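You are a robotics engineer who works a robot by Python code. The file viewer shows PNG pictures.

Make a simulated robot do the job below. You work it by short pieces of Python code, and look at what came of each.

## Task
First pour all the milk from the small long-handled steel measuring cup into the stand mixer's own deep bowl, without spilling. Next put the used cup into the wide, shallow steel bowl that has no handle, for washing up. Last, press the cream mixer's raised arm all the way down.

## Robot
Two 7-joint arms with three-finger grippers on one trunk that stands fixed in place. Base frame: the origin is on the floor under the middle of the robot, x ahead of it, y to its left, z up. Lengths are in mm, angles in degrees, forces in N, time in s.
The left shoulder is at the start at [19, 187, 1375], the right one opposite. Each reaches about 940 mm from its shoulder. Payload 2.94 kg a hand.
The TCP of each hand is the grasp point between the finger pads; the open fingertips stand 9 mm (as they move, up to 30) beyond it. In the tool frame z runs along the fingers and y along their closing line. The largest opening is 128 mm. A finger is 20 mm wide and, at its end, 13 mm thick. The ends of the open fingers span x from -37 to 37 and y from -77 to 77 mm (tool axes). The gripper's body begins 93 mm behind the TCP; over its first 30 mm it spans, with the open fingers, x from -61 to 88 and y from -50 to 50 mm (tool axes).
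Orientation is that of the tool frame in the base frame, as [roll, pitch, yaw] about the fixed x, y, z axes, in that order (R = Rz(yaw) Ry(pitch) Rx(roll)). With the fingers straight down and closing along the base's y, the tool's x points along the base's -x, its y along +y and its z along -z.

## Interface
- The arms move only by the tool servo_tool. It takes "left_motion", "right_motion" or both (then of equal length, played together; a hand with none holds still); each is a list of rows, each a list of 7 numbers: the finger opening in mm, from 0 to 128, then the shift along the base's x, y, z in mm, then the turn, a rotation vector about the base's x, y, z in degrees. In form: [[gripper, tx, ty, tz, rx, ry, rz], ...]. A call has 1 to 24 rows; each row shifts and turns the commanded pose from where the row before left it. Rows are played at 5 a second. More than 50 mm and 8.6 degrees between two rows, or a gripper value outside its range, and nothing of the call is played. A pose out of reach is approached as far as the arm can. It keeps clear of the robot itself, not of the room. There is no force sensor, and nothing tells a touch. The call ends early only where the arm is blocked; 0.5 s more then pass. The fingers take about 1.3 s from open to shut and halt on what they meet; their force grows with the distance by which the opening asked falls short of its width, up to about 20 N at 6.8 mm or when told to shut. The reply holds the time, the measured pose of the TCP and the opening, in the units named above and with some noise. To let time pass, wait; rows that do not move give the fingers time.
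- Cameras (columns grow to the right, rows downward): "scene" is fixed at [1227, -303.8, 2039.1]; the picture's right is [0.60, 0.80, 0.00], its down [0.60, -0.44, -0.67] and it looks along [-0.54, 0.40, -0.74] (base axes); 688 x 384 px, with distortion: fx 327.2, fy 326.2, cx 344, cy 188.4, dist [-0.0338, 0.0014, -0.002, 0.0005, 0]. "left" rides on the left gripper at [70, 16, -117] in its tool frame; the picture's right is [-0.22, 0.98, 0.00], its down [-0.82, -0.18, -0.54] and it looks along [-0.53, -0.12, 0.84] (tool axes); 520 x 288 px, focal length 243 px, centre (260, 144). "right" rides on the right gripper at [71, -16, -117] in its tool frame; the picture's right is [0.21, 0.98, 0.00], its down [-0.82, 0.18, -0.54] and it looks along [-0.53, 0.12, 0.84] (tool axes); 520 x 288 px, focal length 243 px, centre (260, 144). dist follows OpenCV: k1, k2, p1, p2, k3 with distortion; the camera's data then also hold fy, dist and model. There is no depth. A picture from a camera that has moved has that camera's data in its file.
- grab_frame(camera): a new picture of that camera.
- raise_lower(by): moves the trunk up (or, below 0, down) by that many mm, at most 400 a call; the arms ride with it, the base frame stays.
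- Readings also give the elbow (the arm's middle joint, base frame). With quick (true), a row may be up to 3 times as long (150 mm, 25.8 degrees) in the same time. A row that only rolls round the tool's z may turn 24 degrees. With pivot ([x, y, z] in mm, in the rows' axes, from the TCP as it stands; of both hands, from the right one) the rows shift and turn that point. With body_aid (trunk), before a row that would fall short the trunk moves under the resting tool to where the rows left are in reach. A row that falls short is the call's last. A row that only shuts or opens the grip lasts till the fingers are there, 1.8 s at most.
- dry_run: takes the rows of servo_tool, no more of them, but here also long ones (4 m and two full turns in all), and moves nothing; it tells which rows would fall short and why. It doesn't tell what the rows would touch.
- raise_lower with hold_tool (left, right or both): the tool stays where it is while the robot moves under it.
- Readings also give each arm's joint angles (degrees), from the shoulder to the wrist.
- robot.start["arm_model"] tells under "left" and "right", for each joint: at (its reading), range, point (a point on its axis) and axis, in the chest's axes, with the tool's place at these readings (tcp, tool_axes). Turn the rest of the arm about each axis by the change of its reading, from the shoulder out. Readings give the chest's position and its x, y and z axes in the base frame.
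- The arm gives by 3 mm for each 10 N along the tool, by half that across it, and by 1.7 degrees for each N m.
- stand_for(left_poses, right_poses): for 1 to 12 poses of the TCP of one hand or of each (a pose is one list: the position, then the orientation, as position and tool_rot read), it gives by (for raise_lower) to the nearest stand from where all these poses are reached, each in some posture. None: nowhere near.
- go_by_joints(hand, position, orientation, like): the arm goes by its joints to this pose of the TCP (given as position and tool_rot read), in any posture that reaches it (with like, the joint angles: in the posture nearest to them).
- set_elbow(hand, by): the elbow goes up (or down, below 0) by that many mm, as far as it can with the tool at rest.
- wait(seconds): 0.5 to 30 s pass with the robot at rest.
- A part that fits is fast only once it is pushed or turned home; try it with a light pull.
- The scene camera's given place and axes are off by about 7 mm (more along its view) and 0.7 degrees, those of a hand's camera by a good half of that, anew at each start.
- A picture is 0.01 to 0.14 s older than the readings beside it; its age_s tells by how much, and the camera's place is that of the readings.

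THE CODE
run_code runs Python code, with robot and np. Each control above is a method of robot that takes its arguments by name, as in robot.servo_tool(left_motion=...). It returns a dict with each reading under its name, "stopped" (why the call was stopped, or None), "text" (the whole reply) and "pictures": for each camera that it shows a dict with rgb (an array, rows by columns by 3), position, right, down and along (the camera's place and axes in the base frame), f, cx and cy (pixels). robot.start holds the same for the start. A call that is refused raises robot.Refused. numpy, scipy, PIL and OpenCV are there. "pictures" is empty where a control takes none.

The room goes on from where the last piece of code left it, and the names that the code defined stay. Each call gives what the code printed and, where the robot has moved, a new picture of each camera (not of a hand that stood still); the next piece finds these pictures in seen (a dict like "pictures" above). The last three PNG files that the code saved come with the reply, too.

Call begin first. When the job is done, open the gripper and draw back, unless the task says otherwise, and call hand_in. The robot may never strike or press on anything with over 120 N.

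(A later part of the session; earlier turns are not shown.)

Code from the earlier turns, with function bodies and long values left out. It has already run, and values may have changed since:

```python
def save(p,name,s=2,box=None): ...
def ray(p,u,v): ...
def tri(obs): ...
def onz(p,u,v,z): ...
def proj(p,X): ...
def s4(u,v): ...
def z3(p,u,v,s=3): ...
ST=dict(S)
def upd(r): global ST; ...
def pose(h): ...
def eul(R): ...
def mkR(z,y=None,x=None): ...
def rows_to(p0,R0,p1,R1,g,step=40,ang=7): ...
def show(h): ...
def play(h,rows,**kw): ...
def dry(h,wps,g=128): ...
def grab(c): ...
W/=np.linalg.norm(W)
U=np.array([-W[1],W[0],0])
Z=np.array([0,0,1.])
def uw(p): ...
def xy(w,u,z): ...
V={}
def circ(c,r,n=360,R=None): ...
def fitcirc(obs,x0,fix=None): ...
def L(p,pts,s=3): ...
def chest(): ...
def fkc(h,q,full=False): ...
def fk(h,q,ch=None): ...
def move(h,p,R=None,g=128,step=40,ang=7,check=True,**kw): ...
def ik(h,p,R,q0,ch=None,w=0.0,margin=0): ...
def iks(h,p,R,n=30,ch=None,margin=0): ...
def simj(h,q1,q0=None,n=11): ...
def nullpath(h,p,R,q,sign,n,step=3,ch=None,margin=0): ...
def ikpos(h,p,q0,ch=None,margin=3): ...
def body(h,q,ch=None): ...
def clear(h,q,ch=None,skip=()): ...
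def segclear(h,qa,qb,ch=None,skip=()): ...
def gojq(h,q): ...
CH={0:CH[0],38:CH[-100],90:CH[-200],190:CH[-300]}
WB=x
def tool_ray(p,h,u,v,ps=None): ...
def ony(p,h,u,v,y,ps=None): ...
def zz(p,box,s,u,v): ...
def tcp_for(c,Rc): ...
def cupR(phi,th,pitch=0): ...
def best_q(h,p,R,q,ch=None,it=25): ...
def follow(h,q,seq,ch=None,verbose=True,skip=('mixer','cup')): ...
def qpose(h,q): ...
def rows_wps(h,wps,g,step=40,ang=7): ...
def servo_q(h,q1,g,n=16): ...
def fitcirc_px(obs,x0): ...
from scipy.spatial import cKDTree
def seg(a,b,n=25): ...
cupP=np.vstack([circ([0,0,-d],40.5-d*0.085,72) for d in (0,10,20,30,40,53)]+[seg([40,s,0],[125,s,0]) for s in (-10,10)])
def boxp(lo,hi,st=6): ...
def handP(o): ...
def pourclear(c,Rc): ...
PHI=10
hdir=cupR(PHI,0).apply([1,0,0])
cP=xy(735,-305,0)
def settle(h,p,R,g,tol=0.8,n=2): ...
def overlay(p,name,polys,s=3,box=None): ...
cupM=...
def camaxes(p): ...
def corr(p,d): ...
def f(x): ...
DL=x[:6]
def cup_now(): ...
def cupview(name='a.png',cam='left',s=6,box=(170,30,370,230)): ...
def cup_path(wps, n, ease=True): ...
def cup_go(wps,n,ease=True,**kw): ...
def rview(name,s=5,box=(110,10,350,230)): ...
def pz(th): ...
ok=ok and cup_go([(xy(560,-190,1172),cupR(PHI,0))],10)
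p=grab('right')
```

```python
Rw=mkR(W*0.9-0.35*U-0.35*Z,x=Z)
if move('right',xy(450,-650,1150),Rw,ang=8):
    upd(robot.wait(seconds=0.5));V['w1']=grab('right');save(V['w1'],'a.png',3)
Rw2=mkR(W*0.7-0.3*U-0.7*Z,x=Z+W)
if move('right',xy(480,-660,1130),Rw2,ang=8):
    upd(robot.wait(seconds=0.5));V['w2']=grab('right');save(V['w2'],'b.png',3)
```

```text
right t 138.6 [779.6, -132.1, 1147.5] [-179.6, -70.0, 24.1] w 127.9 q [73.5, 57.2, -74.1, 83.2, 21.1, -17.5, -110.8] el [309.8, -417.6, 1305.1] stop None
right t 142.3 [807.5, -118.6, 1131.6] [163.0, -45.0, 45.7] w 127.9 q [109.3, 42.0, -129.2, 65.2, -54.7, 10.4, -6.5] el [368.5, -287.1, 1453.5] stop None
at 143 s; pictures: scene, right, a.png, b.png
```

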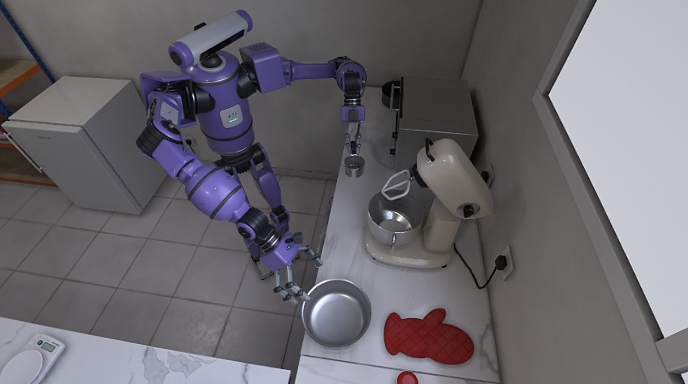

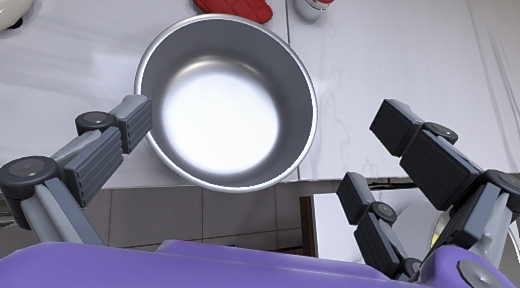

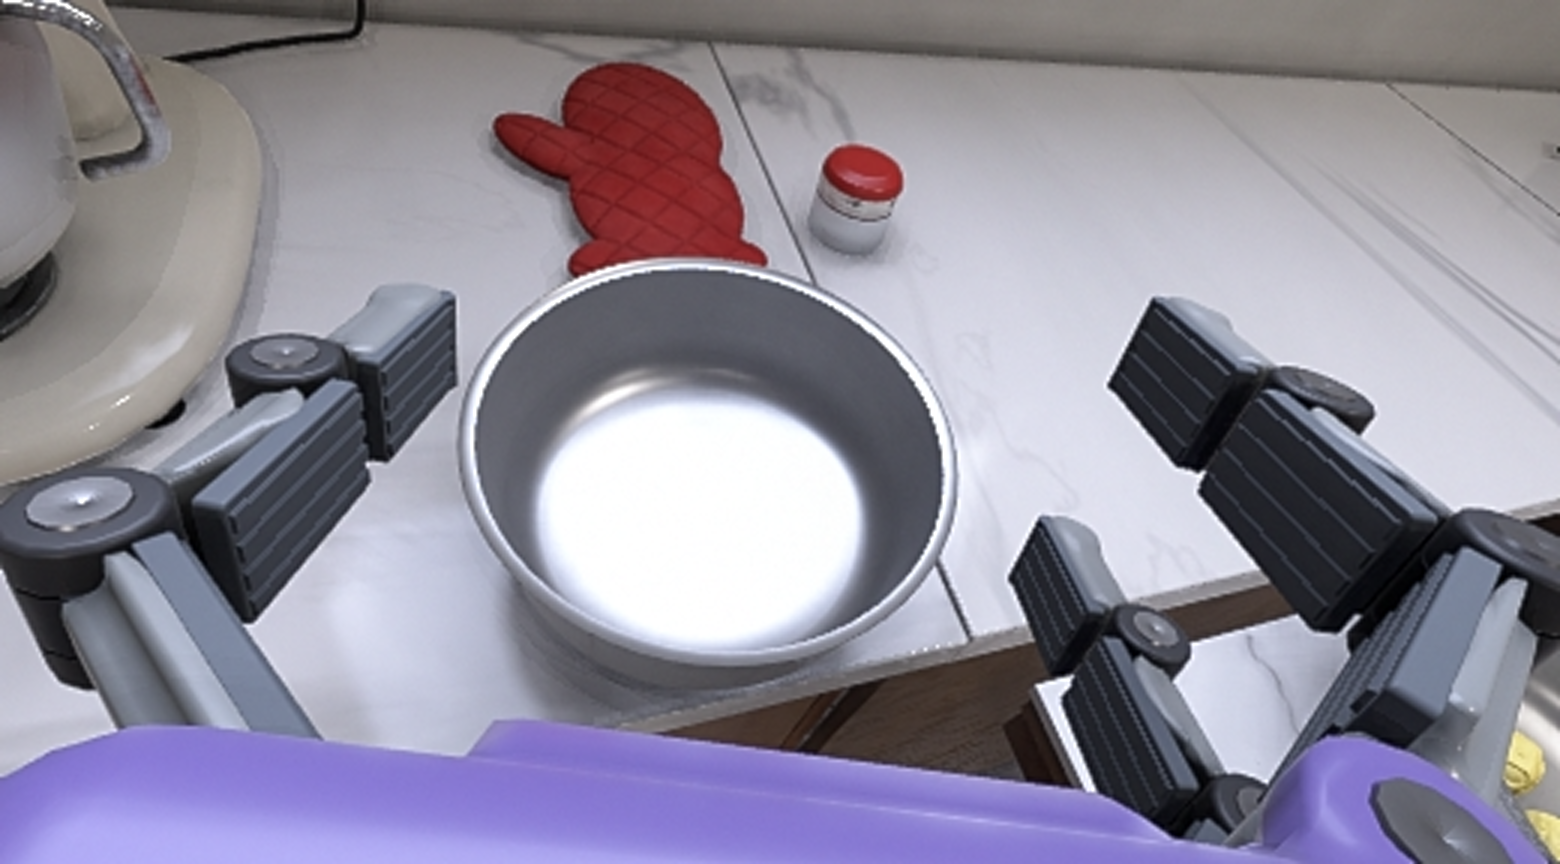

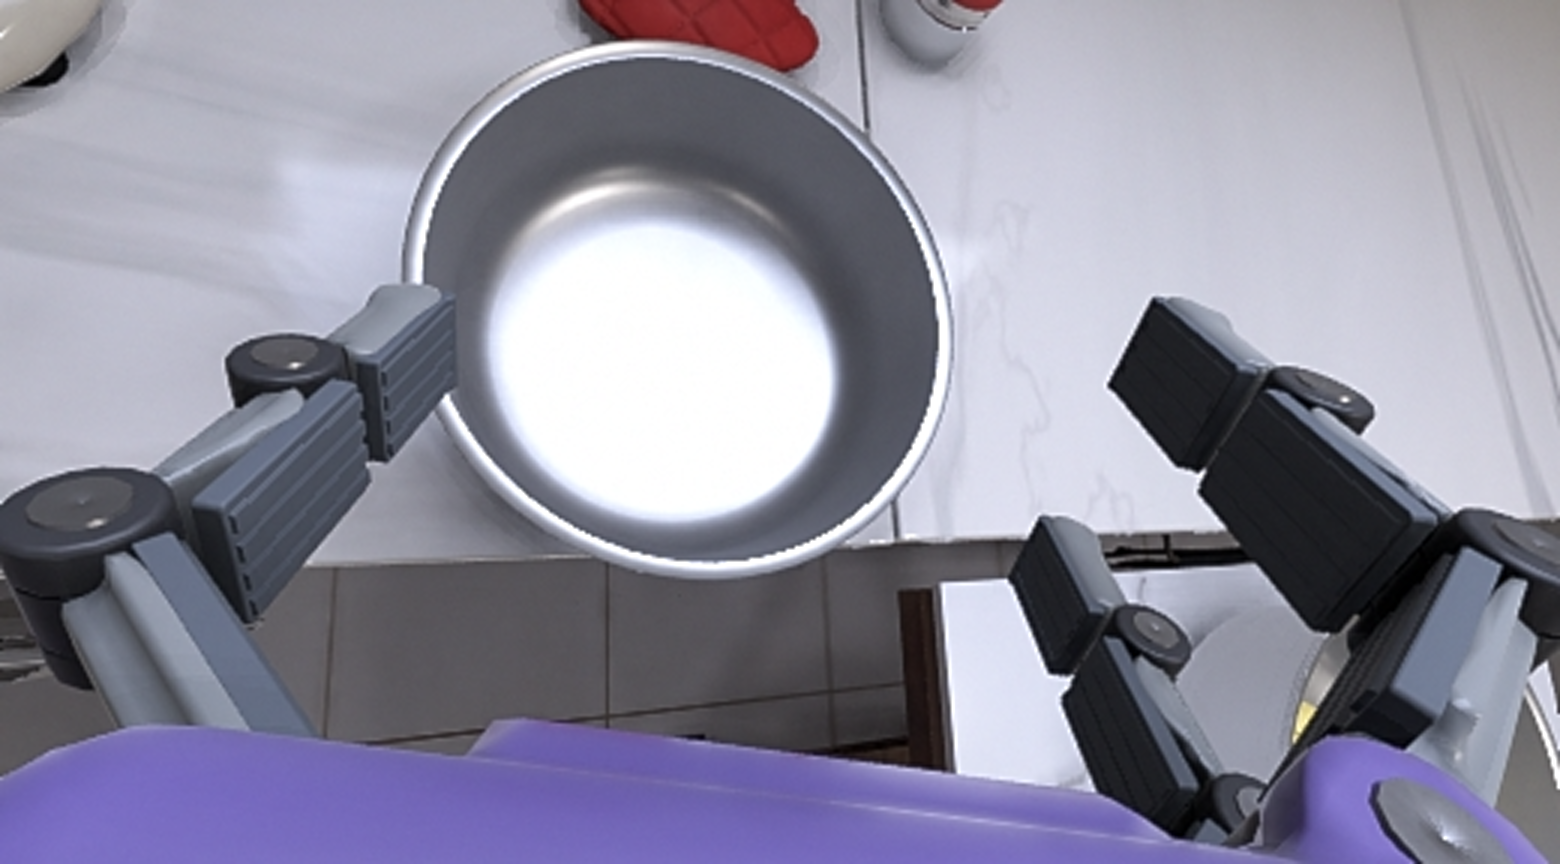

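```python
w1,w2=V['w1'],V['w2']
obs=L(w1,[(459,440),(690,257),(958,465),(725,667),(520,330),(890,333),(530,590),(900,608)])+L(w2,[(403,265),(640,39),(953,320),(705,578),(475,105),(865,130),(510,505),(890,507)])+L(V['r2'],[(919,415),(1020,485),(950,463)])+L(V['r1'],[(606,75),(730,166),(848,75),(645,140),(815,135)])
x,e=fitcirc_px(obs,WB);print('wide rim outer',x,uw(x[:3]),e);WB=x
obs=L(w1,[(475,440),(690,268),(942,465),(725,650)])+L(w2,[(423,265),(645,57),(937,320),(705,560)])
x,e=fitcirc(obs,WB,fix={2:WB[2]});print('inner',x,e)
obs=L(w1,[(535,520),(695,395),(866,520),(580,430),(820,435)])+L(w2,[(487,350),(660,222),(838,375),(670,523),(540,260),(790,270),(540,470),(800,470)])
x,e=fitcirc(obs,[WB[0],WB[1],910,80]);print('floor',x,e)
print('seam edge',tri([z3(w1,970,637),z3(w2,897,535),z3(V['r2'],877,328)]))
print('seam wall',tri([z3(w1,710,41),z3(V['r1'],818,277)]))
print('mixfoot',tri([z3(w1,168,418),z3(w2,45,75)]))
```

```text
wide rim outer [882.6 -83.8 994.2 109.9] [ 558.  -688.9  994.2] [0.2 0.2 0.4 0.3 4.1 0.3 0.5 0.4 0.7 0.3 0.4 0.3 0.6 0.5 1.  0.4 0.2 1.3
 0.9 0.3 1.7 0.1 0.8 0.6]
inner [881.  -83.3 994.2 102.4] [-0.2 -0.5  0.2 -0.2  0.5  0.2  0.1 -0.2]
floor [866.2 -92.5 949.2  74.8] [ 4.8 -4.4  3.4  1.9  2.3  4.1 -6.2  3.4 -6.  -1.3  1.3 -0.9 -2.5]
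seam edge (array([ 906. , -237.7,  904.9]), [0.2, 0.8, 1.0])
seam wall (array([1363.7,  207.1,  895.4]), [4.7, 4.7])
mixfoot (array([774.7, 163.5, 911.3]), [0.8, 0.8])
at 143 s; pictures: none, as the robot has not moved
```

```python
WC=np.array([882,-83.5,0])
overlay(w2,'a.png',[circ(WC+Z*907,r,60) for r in (70,80)]+[circ(WC+Z*925,93,120)],5,(120,0,330,200))
overlay(w1,'b.png',[circ(WC+Z*907,r,60) for r in (70,80)]+[circ(WC+Z*925,93,120)],5,(130,70,340,250))
def place_pose(phi,pitch,off,zfloor=907):
    Rc=cupR(phi,0,pitch);h=cupR(phi,0).apply([1,0,0])
    low=(Rc.apply(cupP))[:,2].min()
    foot=Rc.apply([0,0,-53]);c=WC-h*off-foot*[1,1,0];c[2]=zfloor-low
    return c,Rc
for phi in (15,25):
  for pitch in (0,5,10,15):
    c,Rc=place_pose(phi,pitch,35);P,R=tcp_for(c,Rc)
    print(phi,pitch,P,'z',R.apply(Z).round(2).tolist(),robot.stand_for(left_poses=[[float(a) for a in P]+eul(R)])['text'])
```

```text
15 0 [834.1 -56.3 967.2] z [0.43, -0.24, -0.87] by: None
15 5 [829.8 -53.9 962.3] z [0.5, -0.28, -0.82] by: -200.0
15 10 [826.1 -51.8 956.9] z [0.56, -0.31, -0.77] by: -300.0
15 15 [823.2 -50.1 951.1] z [0.61, -0.34, -0.71] by: -300.0
25 0 [830.1 -65.  967.2] z [0.47, -0.16, -0.87] by: -300.0
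25 5 [825.4 -63.4 962.3] z [0.54, -0.19, -0.82] by: -200.0
25 10 [821.5 -62.  956.9] z [0.6, -0.21, -0.77] by: -300.0
25 15 [818.3 -60.8 951.1] z [0.67, -0.23, -0.71] by: -300.0
at 143 s; pictures: scene, a.png, b.png
```

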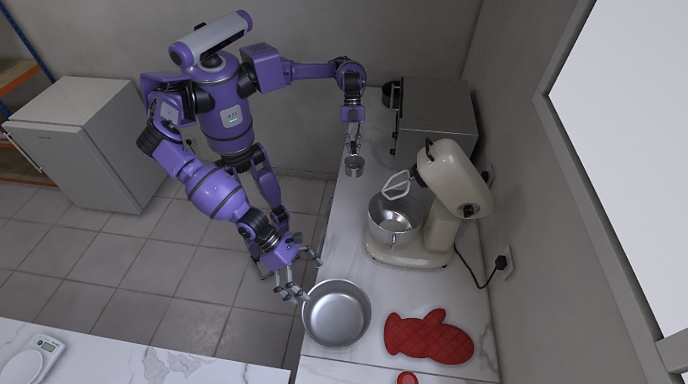

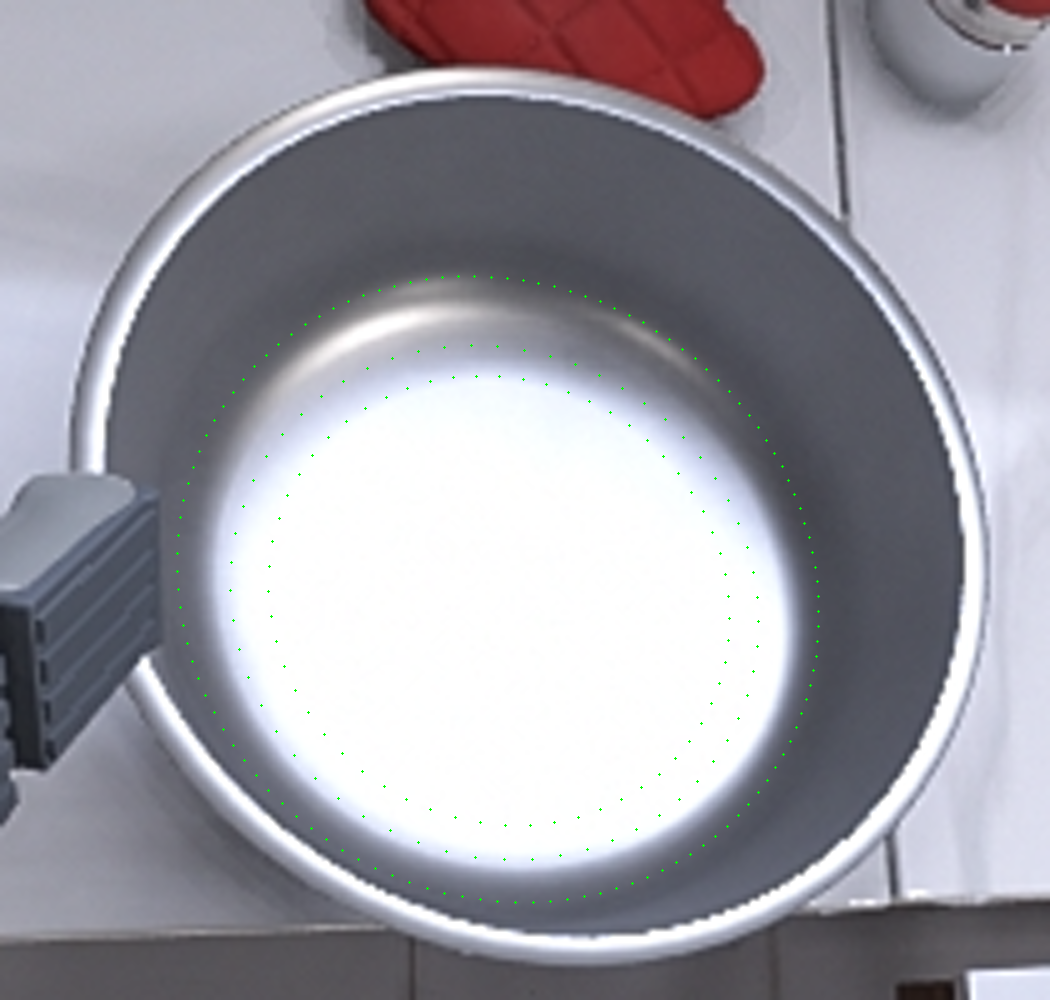

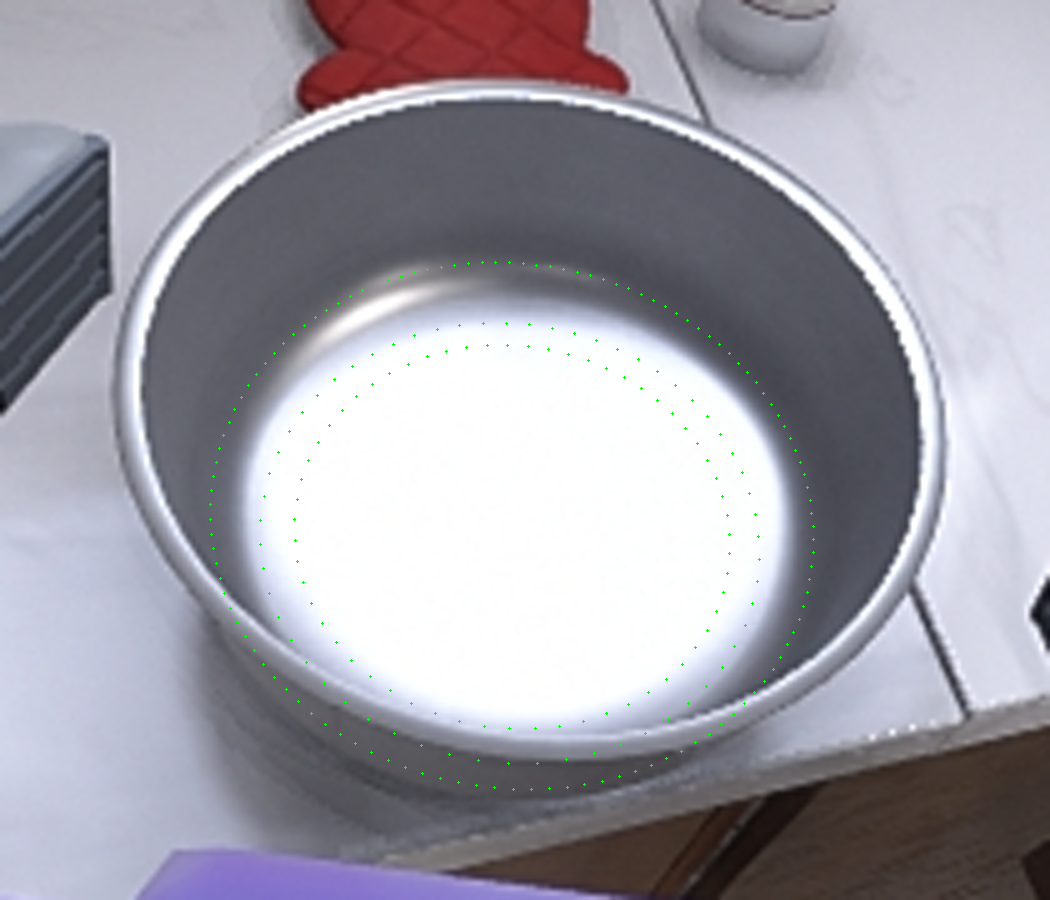

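```python
widep=np.vstack([circ(WC+Z*z,r,240) for z,r in [(994,103),(995,106),(992,110),(985,102),(975,101),(960,99),(945,97),(925,94),(913,88)]]);Twb=cKDTree(widep)
for pitch in (0,4,8):
  for off in (38,43):
    c,Rc=place_pose(25,pitch,off);P,R=tcp_for(c,Rc)
    hp=R.apply(handP(40))+P;d=Twb.query(hp)[0]
    print(pitch,off,'hand %.0f'%d.min(),handP(40)[d.argmin()],'cup %.0f'%Twb.query(Rc.apply(cupP)+c)[0].min(),'lowest',hp[:,2].min().round(),robot.stand_for(left_poses=[[float(a) for a in P]+eul(R)])['text'])
Rr=mkR([0.85,0.35,-0.25],x=Z)
move('right',[620,-300,1380],Rr,ang=8)
```

```text
0 38 hand 1 [ 23.7  40.  -45. ] cup 11 lowest 923.0 by: None
0 43 hand 1 [ 37.   20.  -52.2] cup 11 lowest 923.0 by: None
4 38 hand 1 [ 37.  20. -20.] cup 10 lowest 918.0 by: -200.0
4 43 hand 1 [ 23.7  26.  -52.2] cup 9 lowest 918.0 by: -200.0
8 38 hand 1 [ 23.7  40.  -20. ] cup 4 lowest 913.0 by: -300.0
8 43 hand 1 [ 17.   20.  -58.3] cup 9 lowest 913.0 by: -300.0
right t 146.1 [620.8, -301.4, 1380.8] [-179.9, -74.7, 22.3] w 127.9 q [149.0, 96.4, -147.5, 112.1, 3.9, -4.3, -71.4] el [102.6, -507.5, 1525.7] stop None
at 146 s; pictures: scene, right
```

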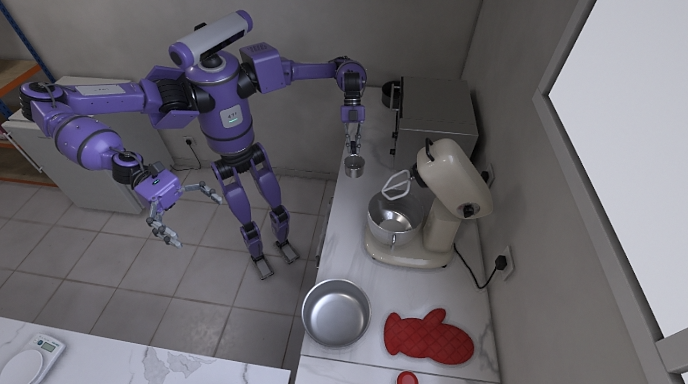

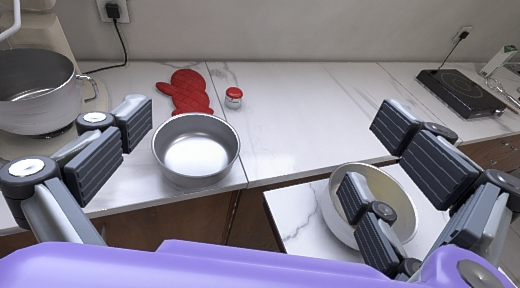

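```python
def handP(o):
    y=o/2;out=[]
    for x0,x1,sg in [(17,37,1),(-37,-17,1),(-10,10,-1)]:
        a=[boxp([x0,y,-38],[x1,y+15,30],4),boxp([x0-2,y+3,-14],[x1+2,y+22,4],4),boxp([x0-2,y+3,-53],[x1+2,y+28,-32],4)]
        for t in np.linspace(0,1,12):a.append(boxp([x0,(y+5)*(1-t)+28*t,-48-45*t],[x1,(y+27)*(1-t)+50*t,-47-45*t],4))
        out.append(np.vstack(a)*[1,sg,1])
    return np.vstack(out+[boxp([-61,-50,-160],[88,50,-93],8)])
HP30=handP(30)
def place_pose(phi,pitch,off,lat=0,zfloor=907):
    Rc=cupR(phi,0,pitch);h=cupR(phi,0).apply([1,0,0]);n=np.cross(h,Z)
    low=(Rc.apply(cupP))[:,2].min()
    foot=Rc.apply([0,0,-53]);c=WC-h*off-n*lat-foot*[1,1,0];c[2]=zfloor-low
    return c,Rc
for pitch in (-3,-5,-7,-9):
  for off,lat in ((38,10),(42,10)):
    c,Rc=place_pose(52,pitch,off,lat);P,R=tcp_for(c,Rc)
    hp=R.apply(HP30)+P;d=Twb.query(hp)[0]
    print(pitch,off,lat,'hand %.0f'%d.min(),HP30[d.argmin()],'cup %.0f'%Twb.query(Rc.apply(cupP)+c)[0].min(),robot.stand_for(right_poses=[[float(a) for a in P]+eul(R)])['text'],
      'wrist dist',np.linalg.norm(P-238*R.apply(Z)-[88,-197,1135]).round())
```

```text
-3 38 10 hand 0 [ 39.   38.8 -32. ] cup 13 by: -300.0 wrist dist 648.0
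-3 42 10 hand 2 [ 39.   43.  -44.6] cup 10 by: -300.0 wrist dist 652.0
-5 38 10 hand 1 [ 39.   43.  -36.2] cup 13 by: -300.0 wrist dist 658.0
-5 42 10 hand 4 [ 39.   43.  -36.2] cup 10 by: -300.0 wrist dist 662.0
-7 38 10 hand 6 [ 39.  43. -32.] cup 12 by: -200.0 wrist dist 669.0
-7 42 10 hand 9 [ 39.  43. -32.] cup 9 by: -200.0 wrist dist 673.0
-9 38 10 hand 11 [ 39.  43. -32.] cup 12 by: -200.0 wrist dist 680.0
-9 42 10 hand 14 [ 39.  43. -32.] cup 8 by: -200.0 wrist dist 684.0
at 146 s; pictures: scene
```

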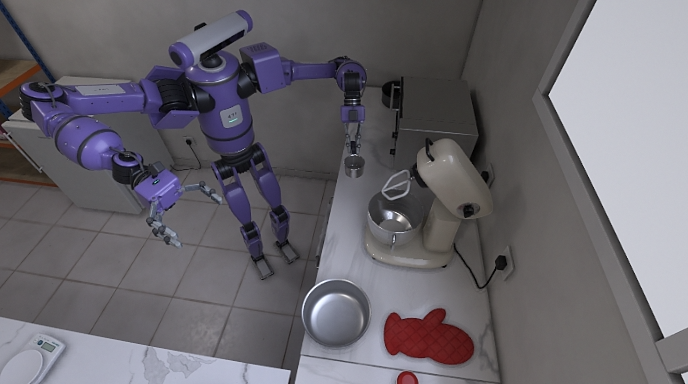

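```python
cS=xy(540,-470,958.6);RS=cupR(45,0)
ok=cup_go([(xy(520,-330,1090),cupR(30,0)),(cS+Z*25,RS)],18)
upd(robot.wait(seconds=0.5))
if ok:
    ok=cup_go([(cS+Z*6,RS)],5);upd(robot.wait(seconds=0.5));print(uw(cup_now()[0]))
    cupview('a.png',s=4);rview('b.png',6,(40,80,250,240))
```

```text
left t 150.1 [625.9, 55.3, 990.7] [179.7, 29.8, -179.6] w 18.6 q [52.5, 29.9, -42.9, 93.2, 28.9, -86.3, 53.7] el [296.3, 312.2, 1137.9] stop None
cup [ 541.5 -471.9  983.5] tilt 0.0 err [ 2.4 -0.3 -0.1]
left t 151.8 [621.7, 55.5, 971.9] [179.8, 29.7, 180.0] w 18.6 q [51.2, 29.6, -43.7, 92.2, 27.9, -84.2, 53.3] el [291.5, 311.3, 1130.3] stop None
cup [ 538.2 -469.2  964.5] tilt 0.1 err [-1.8 -0.8 -0.1]
[ 538.2 -469.1  964.5]
at 152 s; pictures: scene, left, a.png, b.png
```

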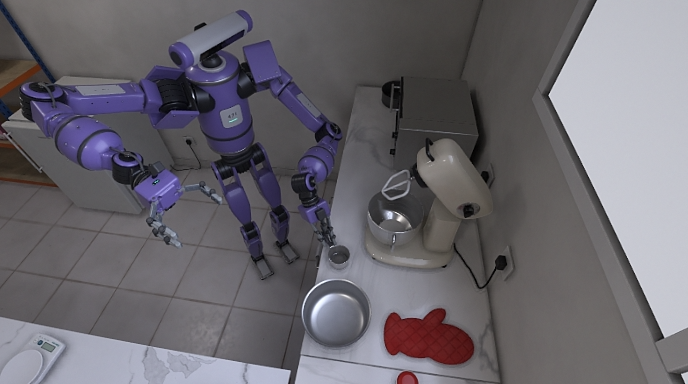

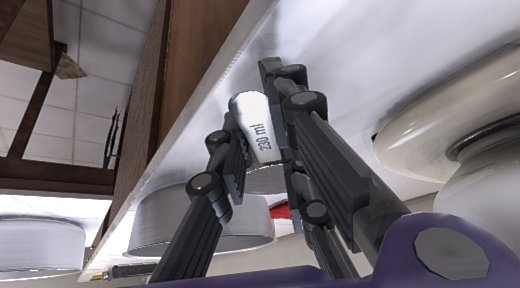

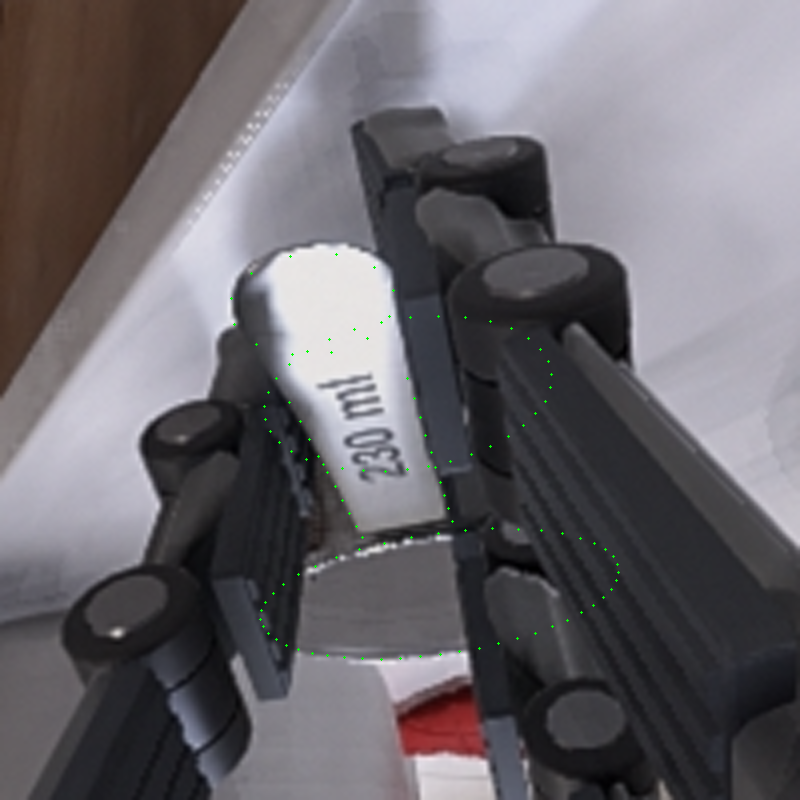

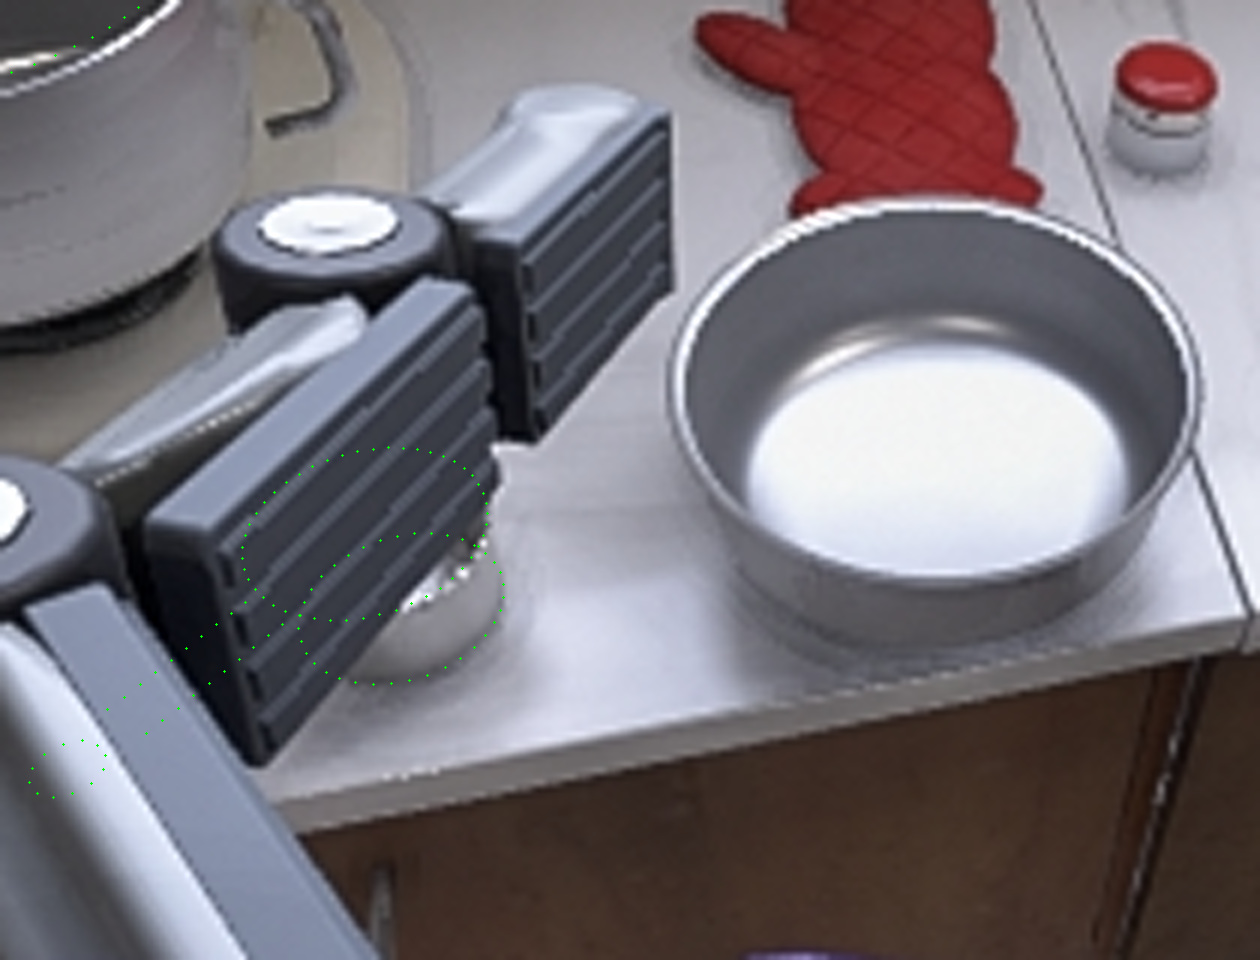

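```python
play('left',[[0,0,0,-2,0,0,0],[0,0,0,-2,0,0,0],[0,0,0,-1.3,0,0,0],[0,0,0,-1,0,0,0]])
upd(robot.wait(seconds=0.5));C1,Rc1=cup_now();print(C1,eul(Rc1))
play('left',[[16,0,0,0,0,0,0],[20,0,0,0,0,0,0],[26,0,0,0,0,0,0],[42,0,0,0,0,0,0]])
upd(robot.wait(seconds=0.5))
P_,R_=pose('left');zt1=R_.apply(Z)
move('left',P_-50*zt1,R_,g=42,step=15)
p=grab('left');overlay(corr(p,DL),'a.png',[Rc1.apply(cupM)+C1],5,(170,30,370,230))
```

```text
left t 153.5 [622.2, 56.8, 965.4] [179.9, 30.1, 180.0] w 18.6 q [50.5, 29.4, -44.0, 92.2, 27.0, -83.3, 53.6] el [286.7, 311.8, 1124.7] stop None
[712.2  57.  958.8] [0.17483807505752566, 0.2991019815943138, -179.7541390291627]
left t 156.1 [622.8, 56.3, 963.5] [179.4, 30.1, 180.0] w 41.9 q [50.6, 29.4, -44.1, 91.9, 27.0, -83.4, 53.5] el [286.7, 311.8, 1124.7] stop None
left t 157.9 [597.5, 55.0, 1007.3] [179.5, 30.1, 180.0] w 41.9 q [51.4, 31.6, -42.8, 100.5, 29.2, -90.6, 56.0] el [296.3, 324.0, 1136.7] stop None
at 158 s; pictures: scene, left, a.png
```

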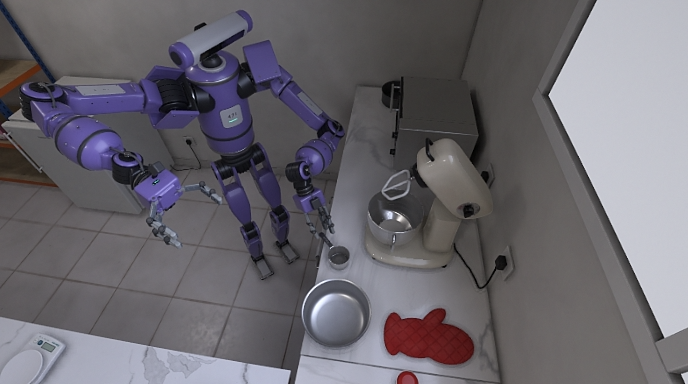

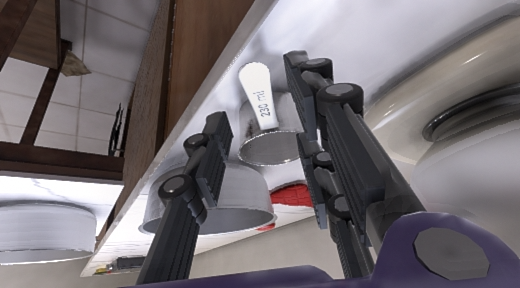

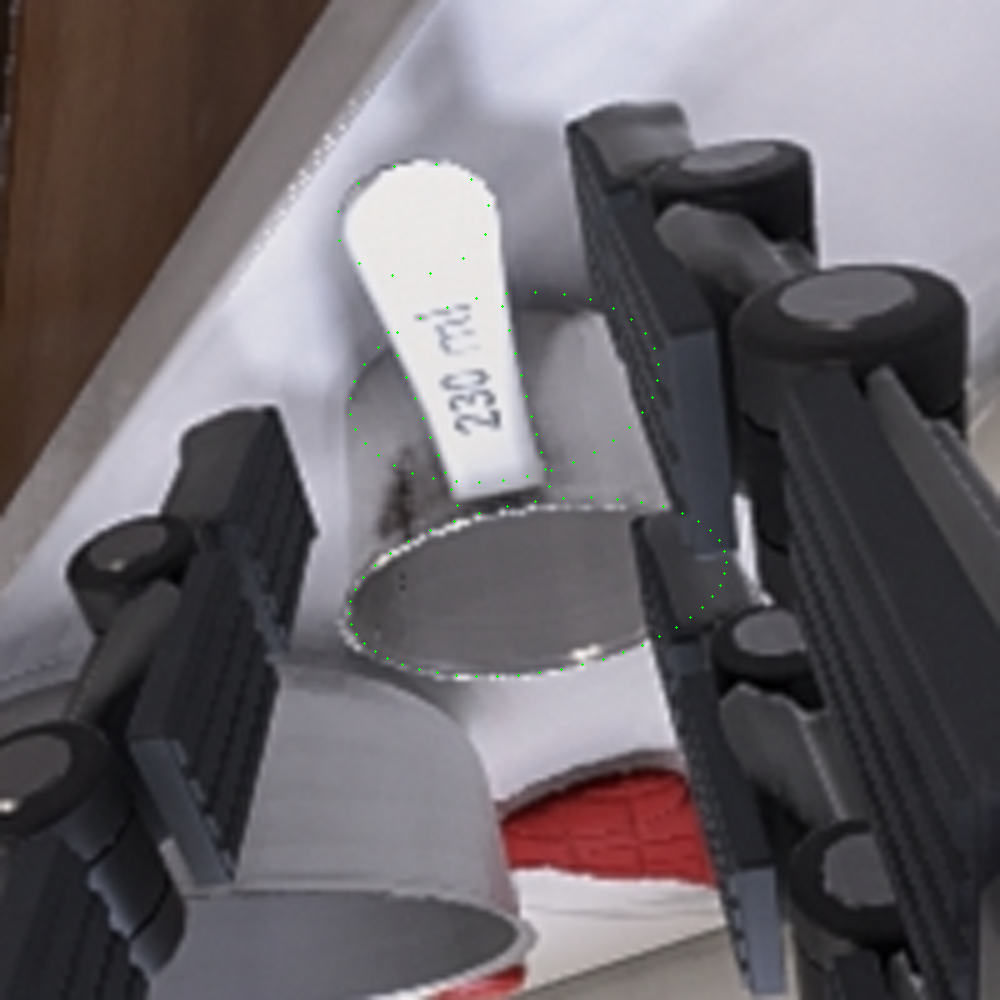

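```python
C1[2]=958.6;HD1=Rc1.apply([1,0,0]);HD1[2]=0;HD1/=np.linalg.norm(HD1);Rc1=mkR(Z,x=HD1)
Rl=mkR([0.45,-0.35,-0.82],x=-Z)
move('left',[540,120,1100],R_,g=42)
move('left',[470,280,1270],Rl,g=100)
def grasp_for(C,HD,beta_deg=60,sc_=87,t0=8):
    b=np.radians(beta_deg);zt=-HD*np.cos(b)-Z*np.sin(b);return C+[0,0,-.7]+HD*sc_-t0*zt,mkR(zt,y=np.cross(HD,Z)),zt
Pg2,Rg2,zt2=grasp_for(C1,HD1)
c,Rc=place_pose(52,-7,42,11);Pp2,Rp2=tcp_for(c,Rc)
for q in iks('right',Pg2,Rg2,20,CH[0]):
    q2,e=best_q('right',Pp2,Rp2,q,CH[190],it=0);print(q,uw(fk('right',q)[2][3]),q2,round(e,1))
```

```text
left t 159.8 [538.8, 121.0, 1103.5] [179.5, 30.1, 180.0] w 41.9 q [49.7, 42.7, -33.0, 119.5, 39.9, -103.0, 57.2] el [272.6, 389.6, 1167.4] stop None
left t 162.4 [469.4, 278.7, 1267.6] [-179.7, 34.8, 142.3] w 100.4 q [33.8, 69.9, 8.3, 120.1, 88.7, -93.4, 5.2] el [154.6, 523.5, 1253.5] stop None
[  95.9   25.3 -107.4   81.9 -119.3   52.9  -85.3] [ 129.2 -423.2 1349.2] [ 127.9   47.6  -94.6   56.8  -83.4   64.2 -149.3] 0.0
[  96.7   25.  -108.6   81.9 -118.6   52.1  -84.7] [ 131.4 -421.3 1353.2] [ 128.4   47.5  -95.9   56.8  -82.4   63.6 -149.4] 0.0
[ 52.3  11.3 -40.5  81.2  15.6 -86.9  51.6] [  62.3 -350.3 1101.6] [101.2  29.7 -18.1  56.   34.5 -95.6  16.6] 0.1
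[ 109.8   17.3 -129.    81.5   72.4  -36.4  104.8] [ 171.6 -370.9 1415. ] [ 137.1   45.2 -116.3   56.7  114.6  -54.9   27.7] 0.2
[  63.2   21.1  -59.2   81.7 -148.6   80.4 -113.3] [  66.5 -407.6 1165.5] [ 105.8   38.4  -38.9   56.3 -126.3   88.2 -155.7] 0.1
[ 40.4 -18.9  -2.5  80.5 -22.  -84.9  16.7] [ 103.3 -179.  1061.3] [ 101.7   10.2   21.6   56.1   -7.5 -100.6   -4.1] 0.3
[  41.   -13.5   -9.    80.6  164.    86.9 -157.8] [  92.7 -207.2 1057. ] [ 105.2    8.    21.2   49.5  164.    98.5 -172. ] 44.1
at 162 s; pictures: scene, left
```

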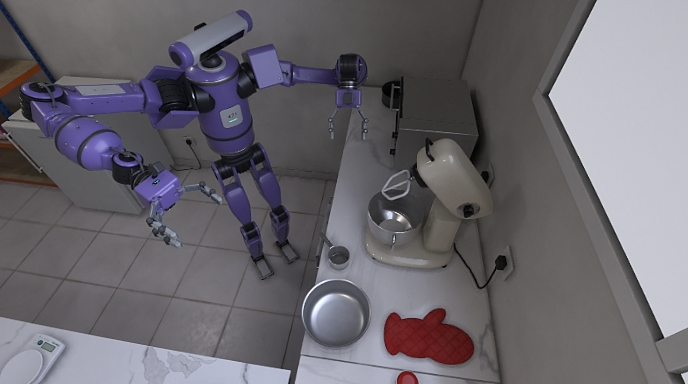

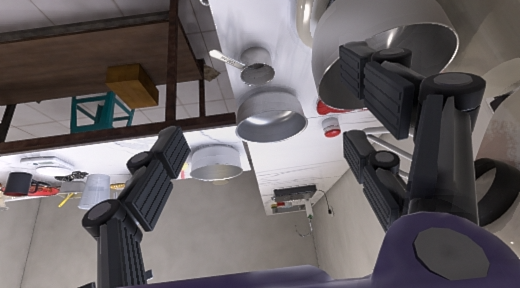

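```python
q=np.array(ST['right_joint angles']);q1=q.copy();q1[6]=80
servo_q('right',q1,60,n=19)
qB,e=best_q('right',[580,-150,1200],Rg2,np.array([115,70,-110,105,50,-45,80.]),it=5);print(qB,e)
simj('right',qB,n=5)
```

```text
clear (166, 'hand', 'side')
19 every row is in reach
right t 167.3 [621.0, -299.5, 1380.6] [-119.4, 57.7, -92.6] w 59.6 q [121.9, 101.2, -115.1, 113.1, 60.0, -8.6, 19.8] el [101.9, -524.6, 1489.8] stop None
[ 114.7   68.4 -104.5  113.2   78.1  -58.4   73.7] 0.016011897531046478
0.0 tcp [ 620.7 -300.4 1380.9] wuz [ 220.  -653.5 1380.9] z [0.89, 0.37, -0.26] wrist [   8.5 -563.9 1443.1] el [-302.5 -441.4 1488.7]
0.2 tcp [ 633.4 -259.5 1335.5] wuz [ 258.1 -634.  1335.5] z [0.84, 0.31, -0.45] wrist [  65.9 -542.3 1441.8] el [-255.8 -460.8 1502.5]
0.5 tcp [ 630.2 -219.5 1287.6] wuz [ 284.5 -603.7 1287.6] z [0.75, 0.23, -0.62] wrist [ 120.5 -513.3 1434.6] el [-206.  -475.2 1510.4]
0.8 tcp [ 611.8 -182.4 1241.2] wuz [ 298.  -564.6 1241.2] z [0.64, 0.13, -0.76] wrist [ 170.8 -477.2 1422.3] el [-154.2 -484.2 1512.6]
1.0 tcp [ 580.1 -150.2 1200.1] wuz [ 298.8 -519.3 1200.1] z [0.5, 0.0, -0.87] wrist [ 215.2 -434.6 1406.1] el [-101.7 -487.5 1509. ]
at 167 s; pictures: scene, right
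```

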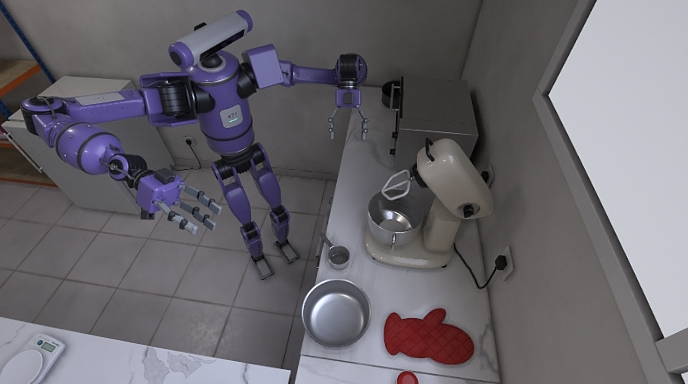

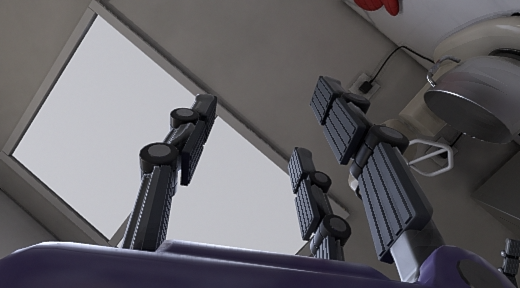

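```python
servo_q('right',qB,42,n=12)
ok=move('right',Pg2-120*zt2,Rg2,g=42)
if ok:
    upd(robot.wait(seconds=0.5));V['s1']=grab('right')
    move('right',Pg2-45*zt2,Rg2,g=42,step=20);upd(robot.wait(seconds=0.5));show('right');print(Pg2-45*zt2)
    V['s2']=grab('right');overlay(V['s2'],'a.png',[Rc1.apply(cupM)+C1],5,(170,30,370,230))
    overlay(corr(grab('left'),DL),'b.png',[Rc1.apply(cupM)+C1],6,(140,0,340,150))
```

```text
clear (180, 'hand', 'side')
12 every row is in reach
right t 170.2 [580.2, -149.5, 1199.3] [-179.8, 29.8, 179.8] w 41.5 q [119.4, 66.9, -111.1, 112.8, 79.5, -54.9, 75.1] el [273.1, -399.8, 1527.3] stop None
right t 172.6 [559.3, 56.5, 1068.1] [179.9, 30.1, -179.4] w 41.5 q [110.3, 33.0, -108.3, 102.1, 66.4, -58.1, 103.2] el [379.3, -224.0, 1455.4] stop None
right t 174.8 [599.6, 53.4, 1005.4] [-180.0, 29.8, 179.9] w 41.5 q [104.2, 27.9, -111.4, 90.3, 64.4, -52.7, 100.0] el [389.5, -206.5, 1404.6] stop None
right t 175.3 [599.5, 53.4, 1005.6] [-180.0, 29.8, 179.9] w 41.5 q [104.2, 27.9, -111.4, 90.4, 64.4, -52.7, 100.0] el [389.5, -206.5, 1404.6] stop None
[ 598.7   56.5 1003.8]
at 175 s; pictures: scene, right, a.png, b.png
```

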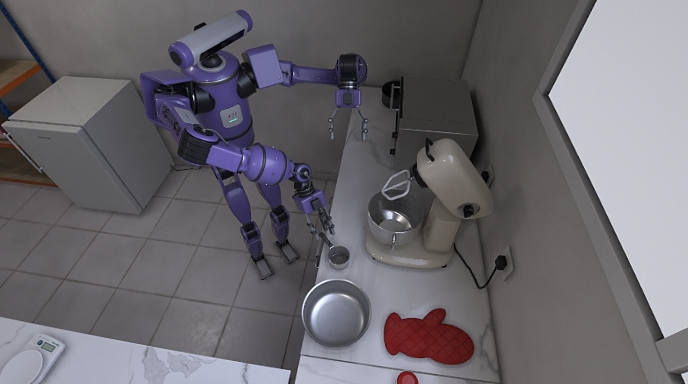

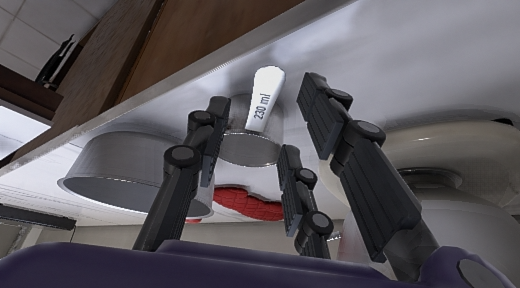

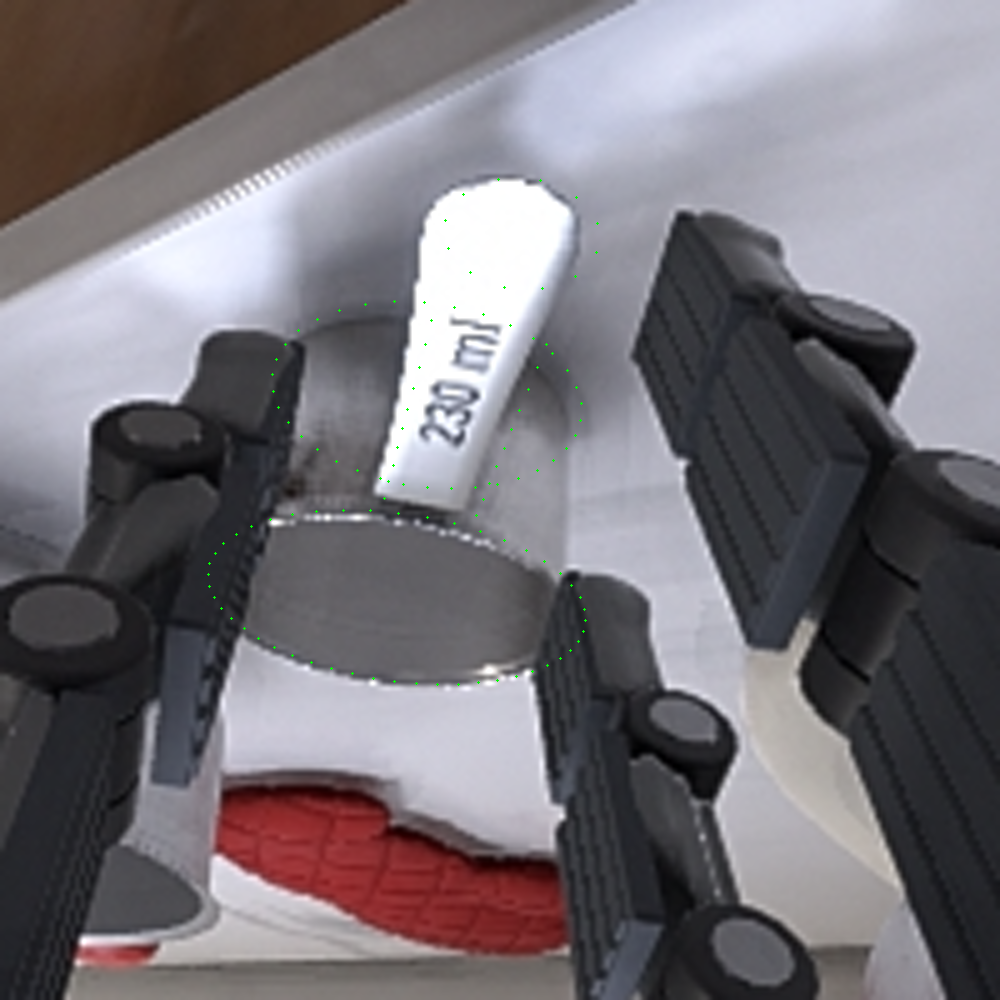

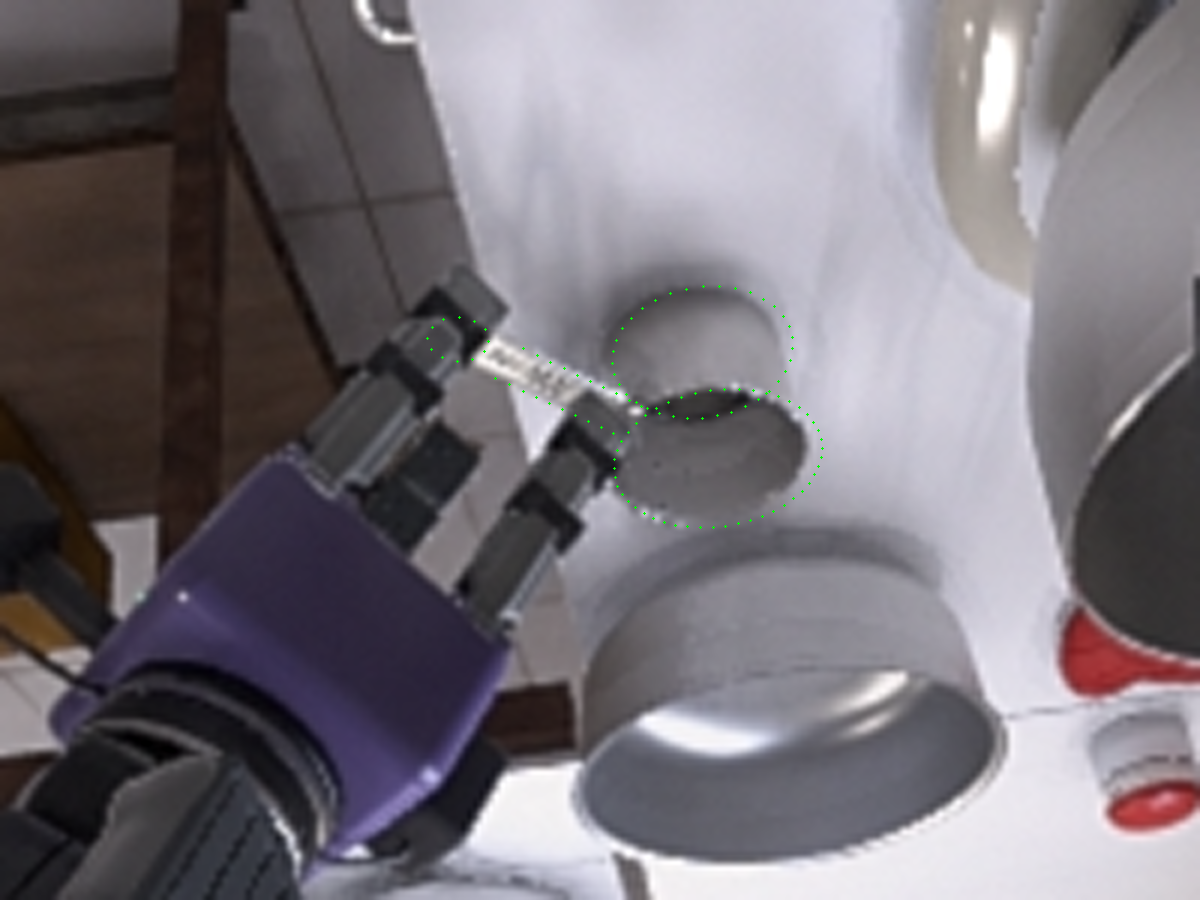

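```python
move('right',Pg2-15*zt2,Rg2,g=42,step=12);upd(robot.wait(seconds=0.5))
move('right',Pg2,Rg2,g=42,step=6);upd(robot.wait(seconds=0.5));show('right');print(Pg2)
V['s3']=grab('right');overlay(V['s3'],'a.png',[Rc1.apply(cupM)+C1],5,(170,30,370,230))
```

```text
right t 176.5 [612.5, 58.0, 977.9] [-179.9, 30.0, -179.5] w 41.5 q [100.9, 25.5, -111.7, 85.1, 63.2, -50.8, 98.1] el [391.0, -196.6, 1380.0] stop None
right t 178.0 [623.2, 55.4, 964.4] [-179.9, 30.0, -179.5] w 41.5 q [99.3, 24.6, -111.7, 81.9, 63.1, -49.7, 96.4] el [395.7, -193.5, 1370.1] stop None
right t 178.5 [623.0, 55.5, 964.2] [-180.0, 30.0, -179.6] w 41.5 q [99.2, 24.6, -111.7, 82.0, 63.1, -49.7, 96.4] el [390.0, -195.9, 1368.4] stop None
[621.2  56.6 964.8]
at 178 s; pictures: scene, right, a.png
```

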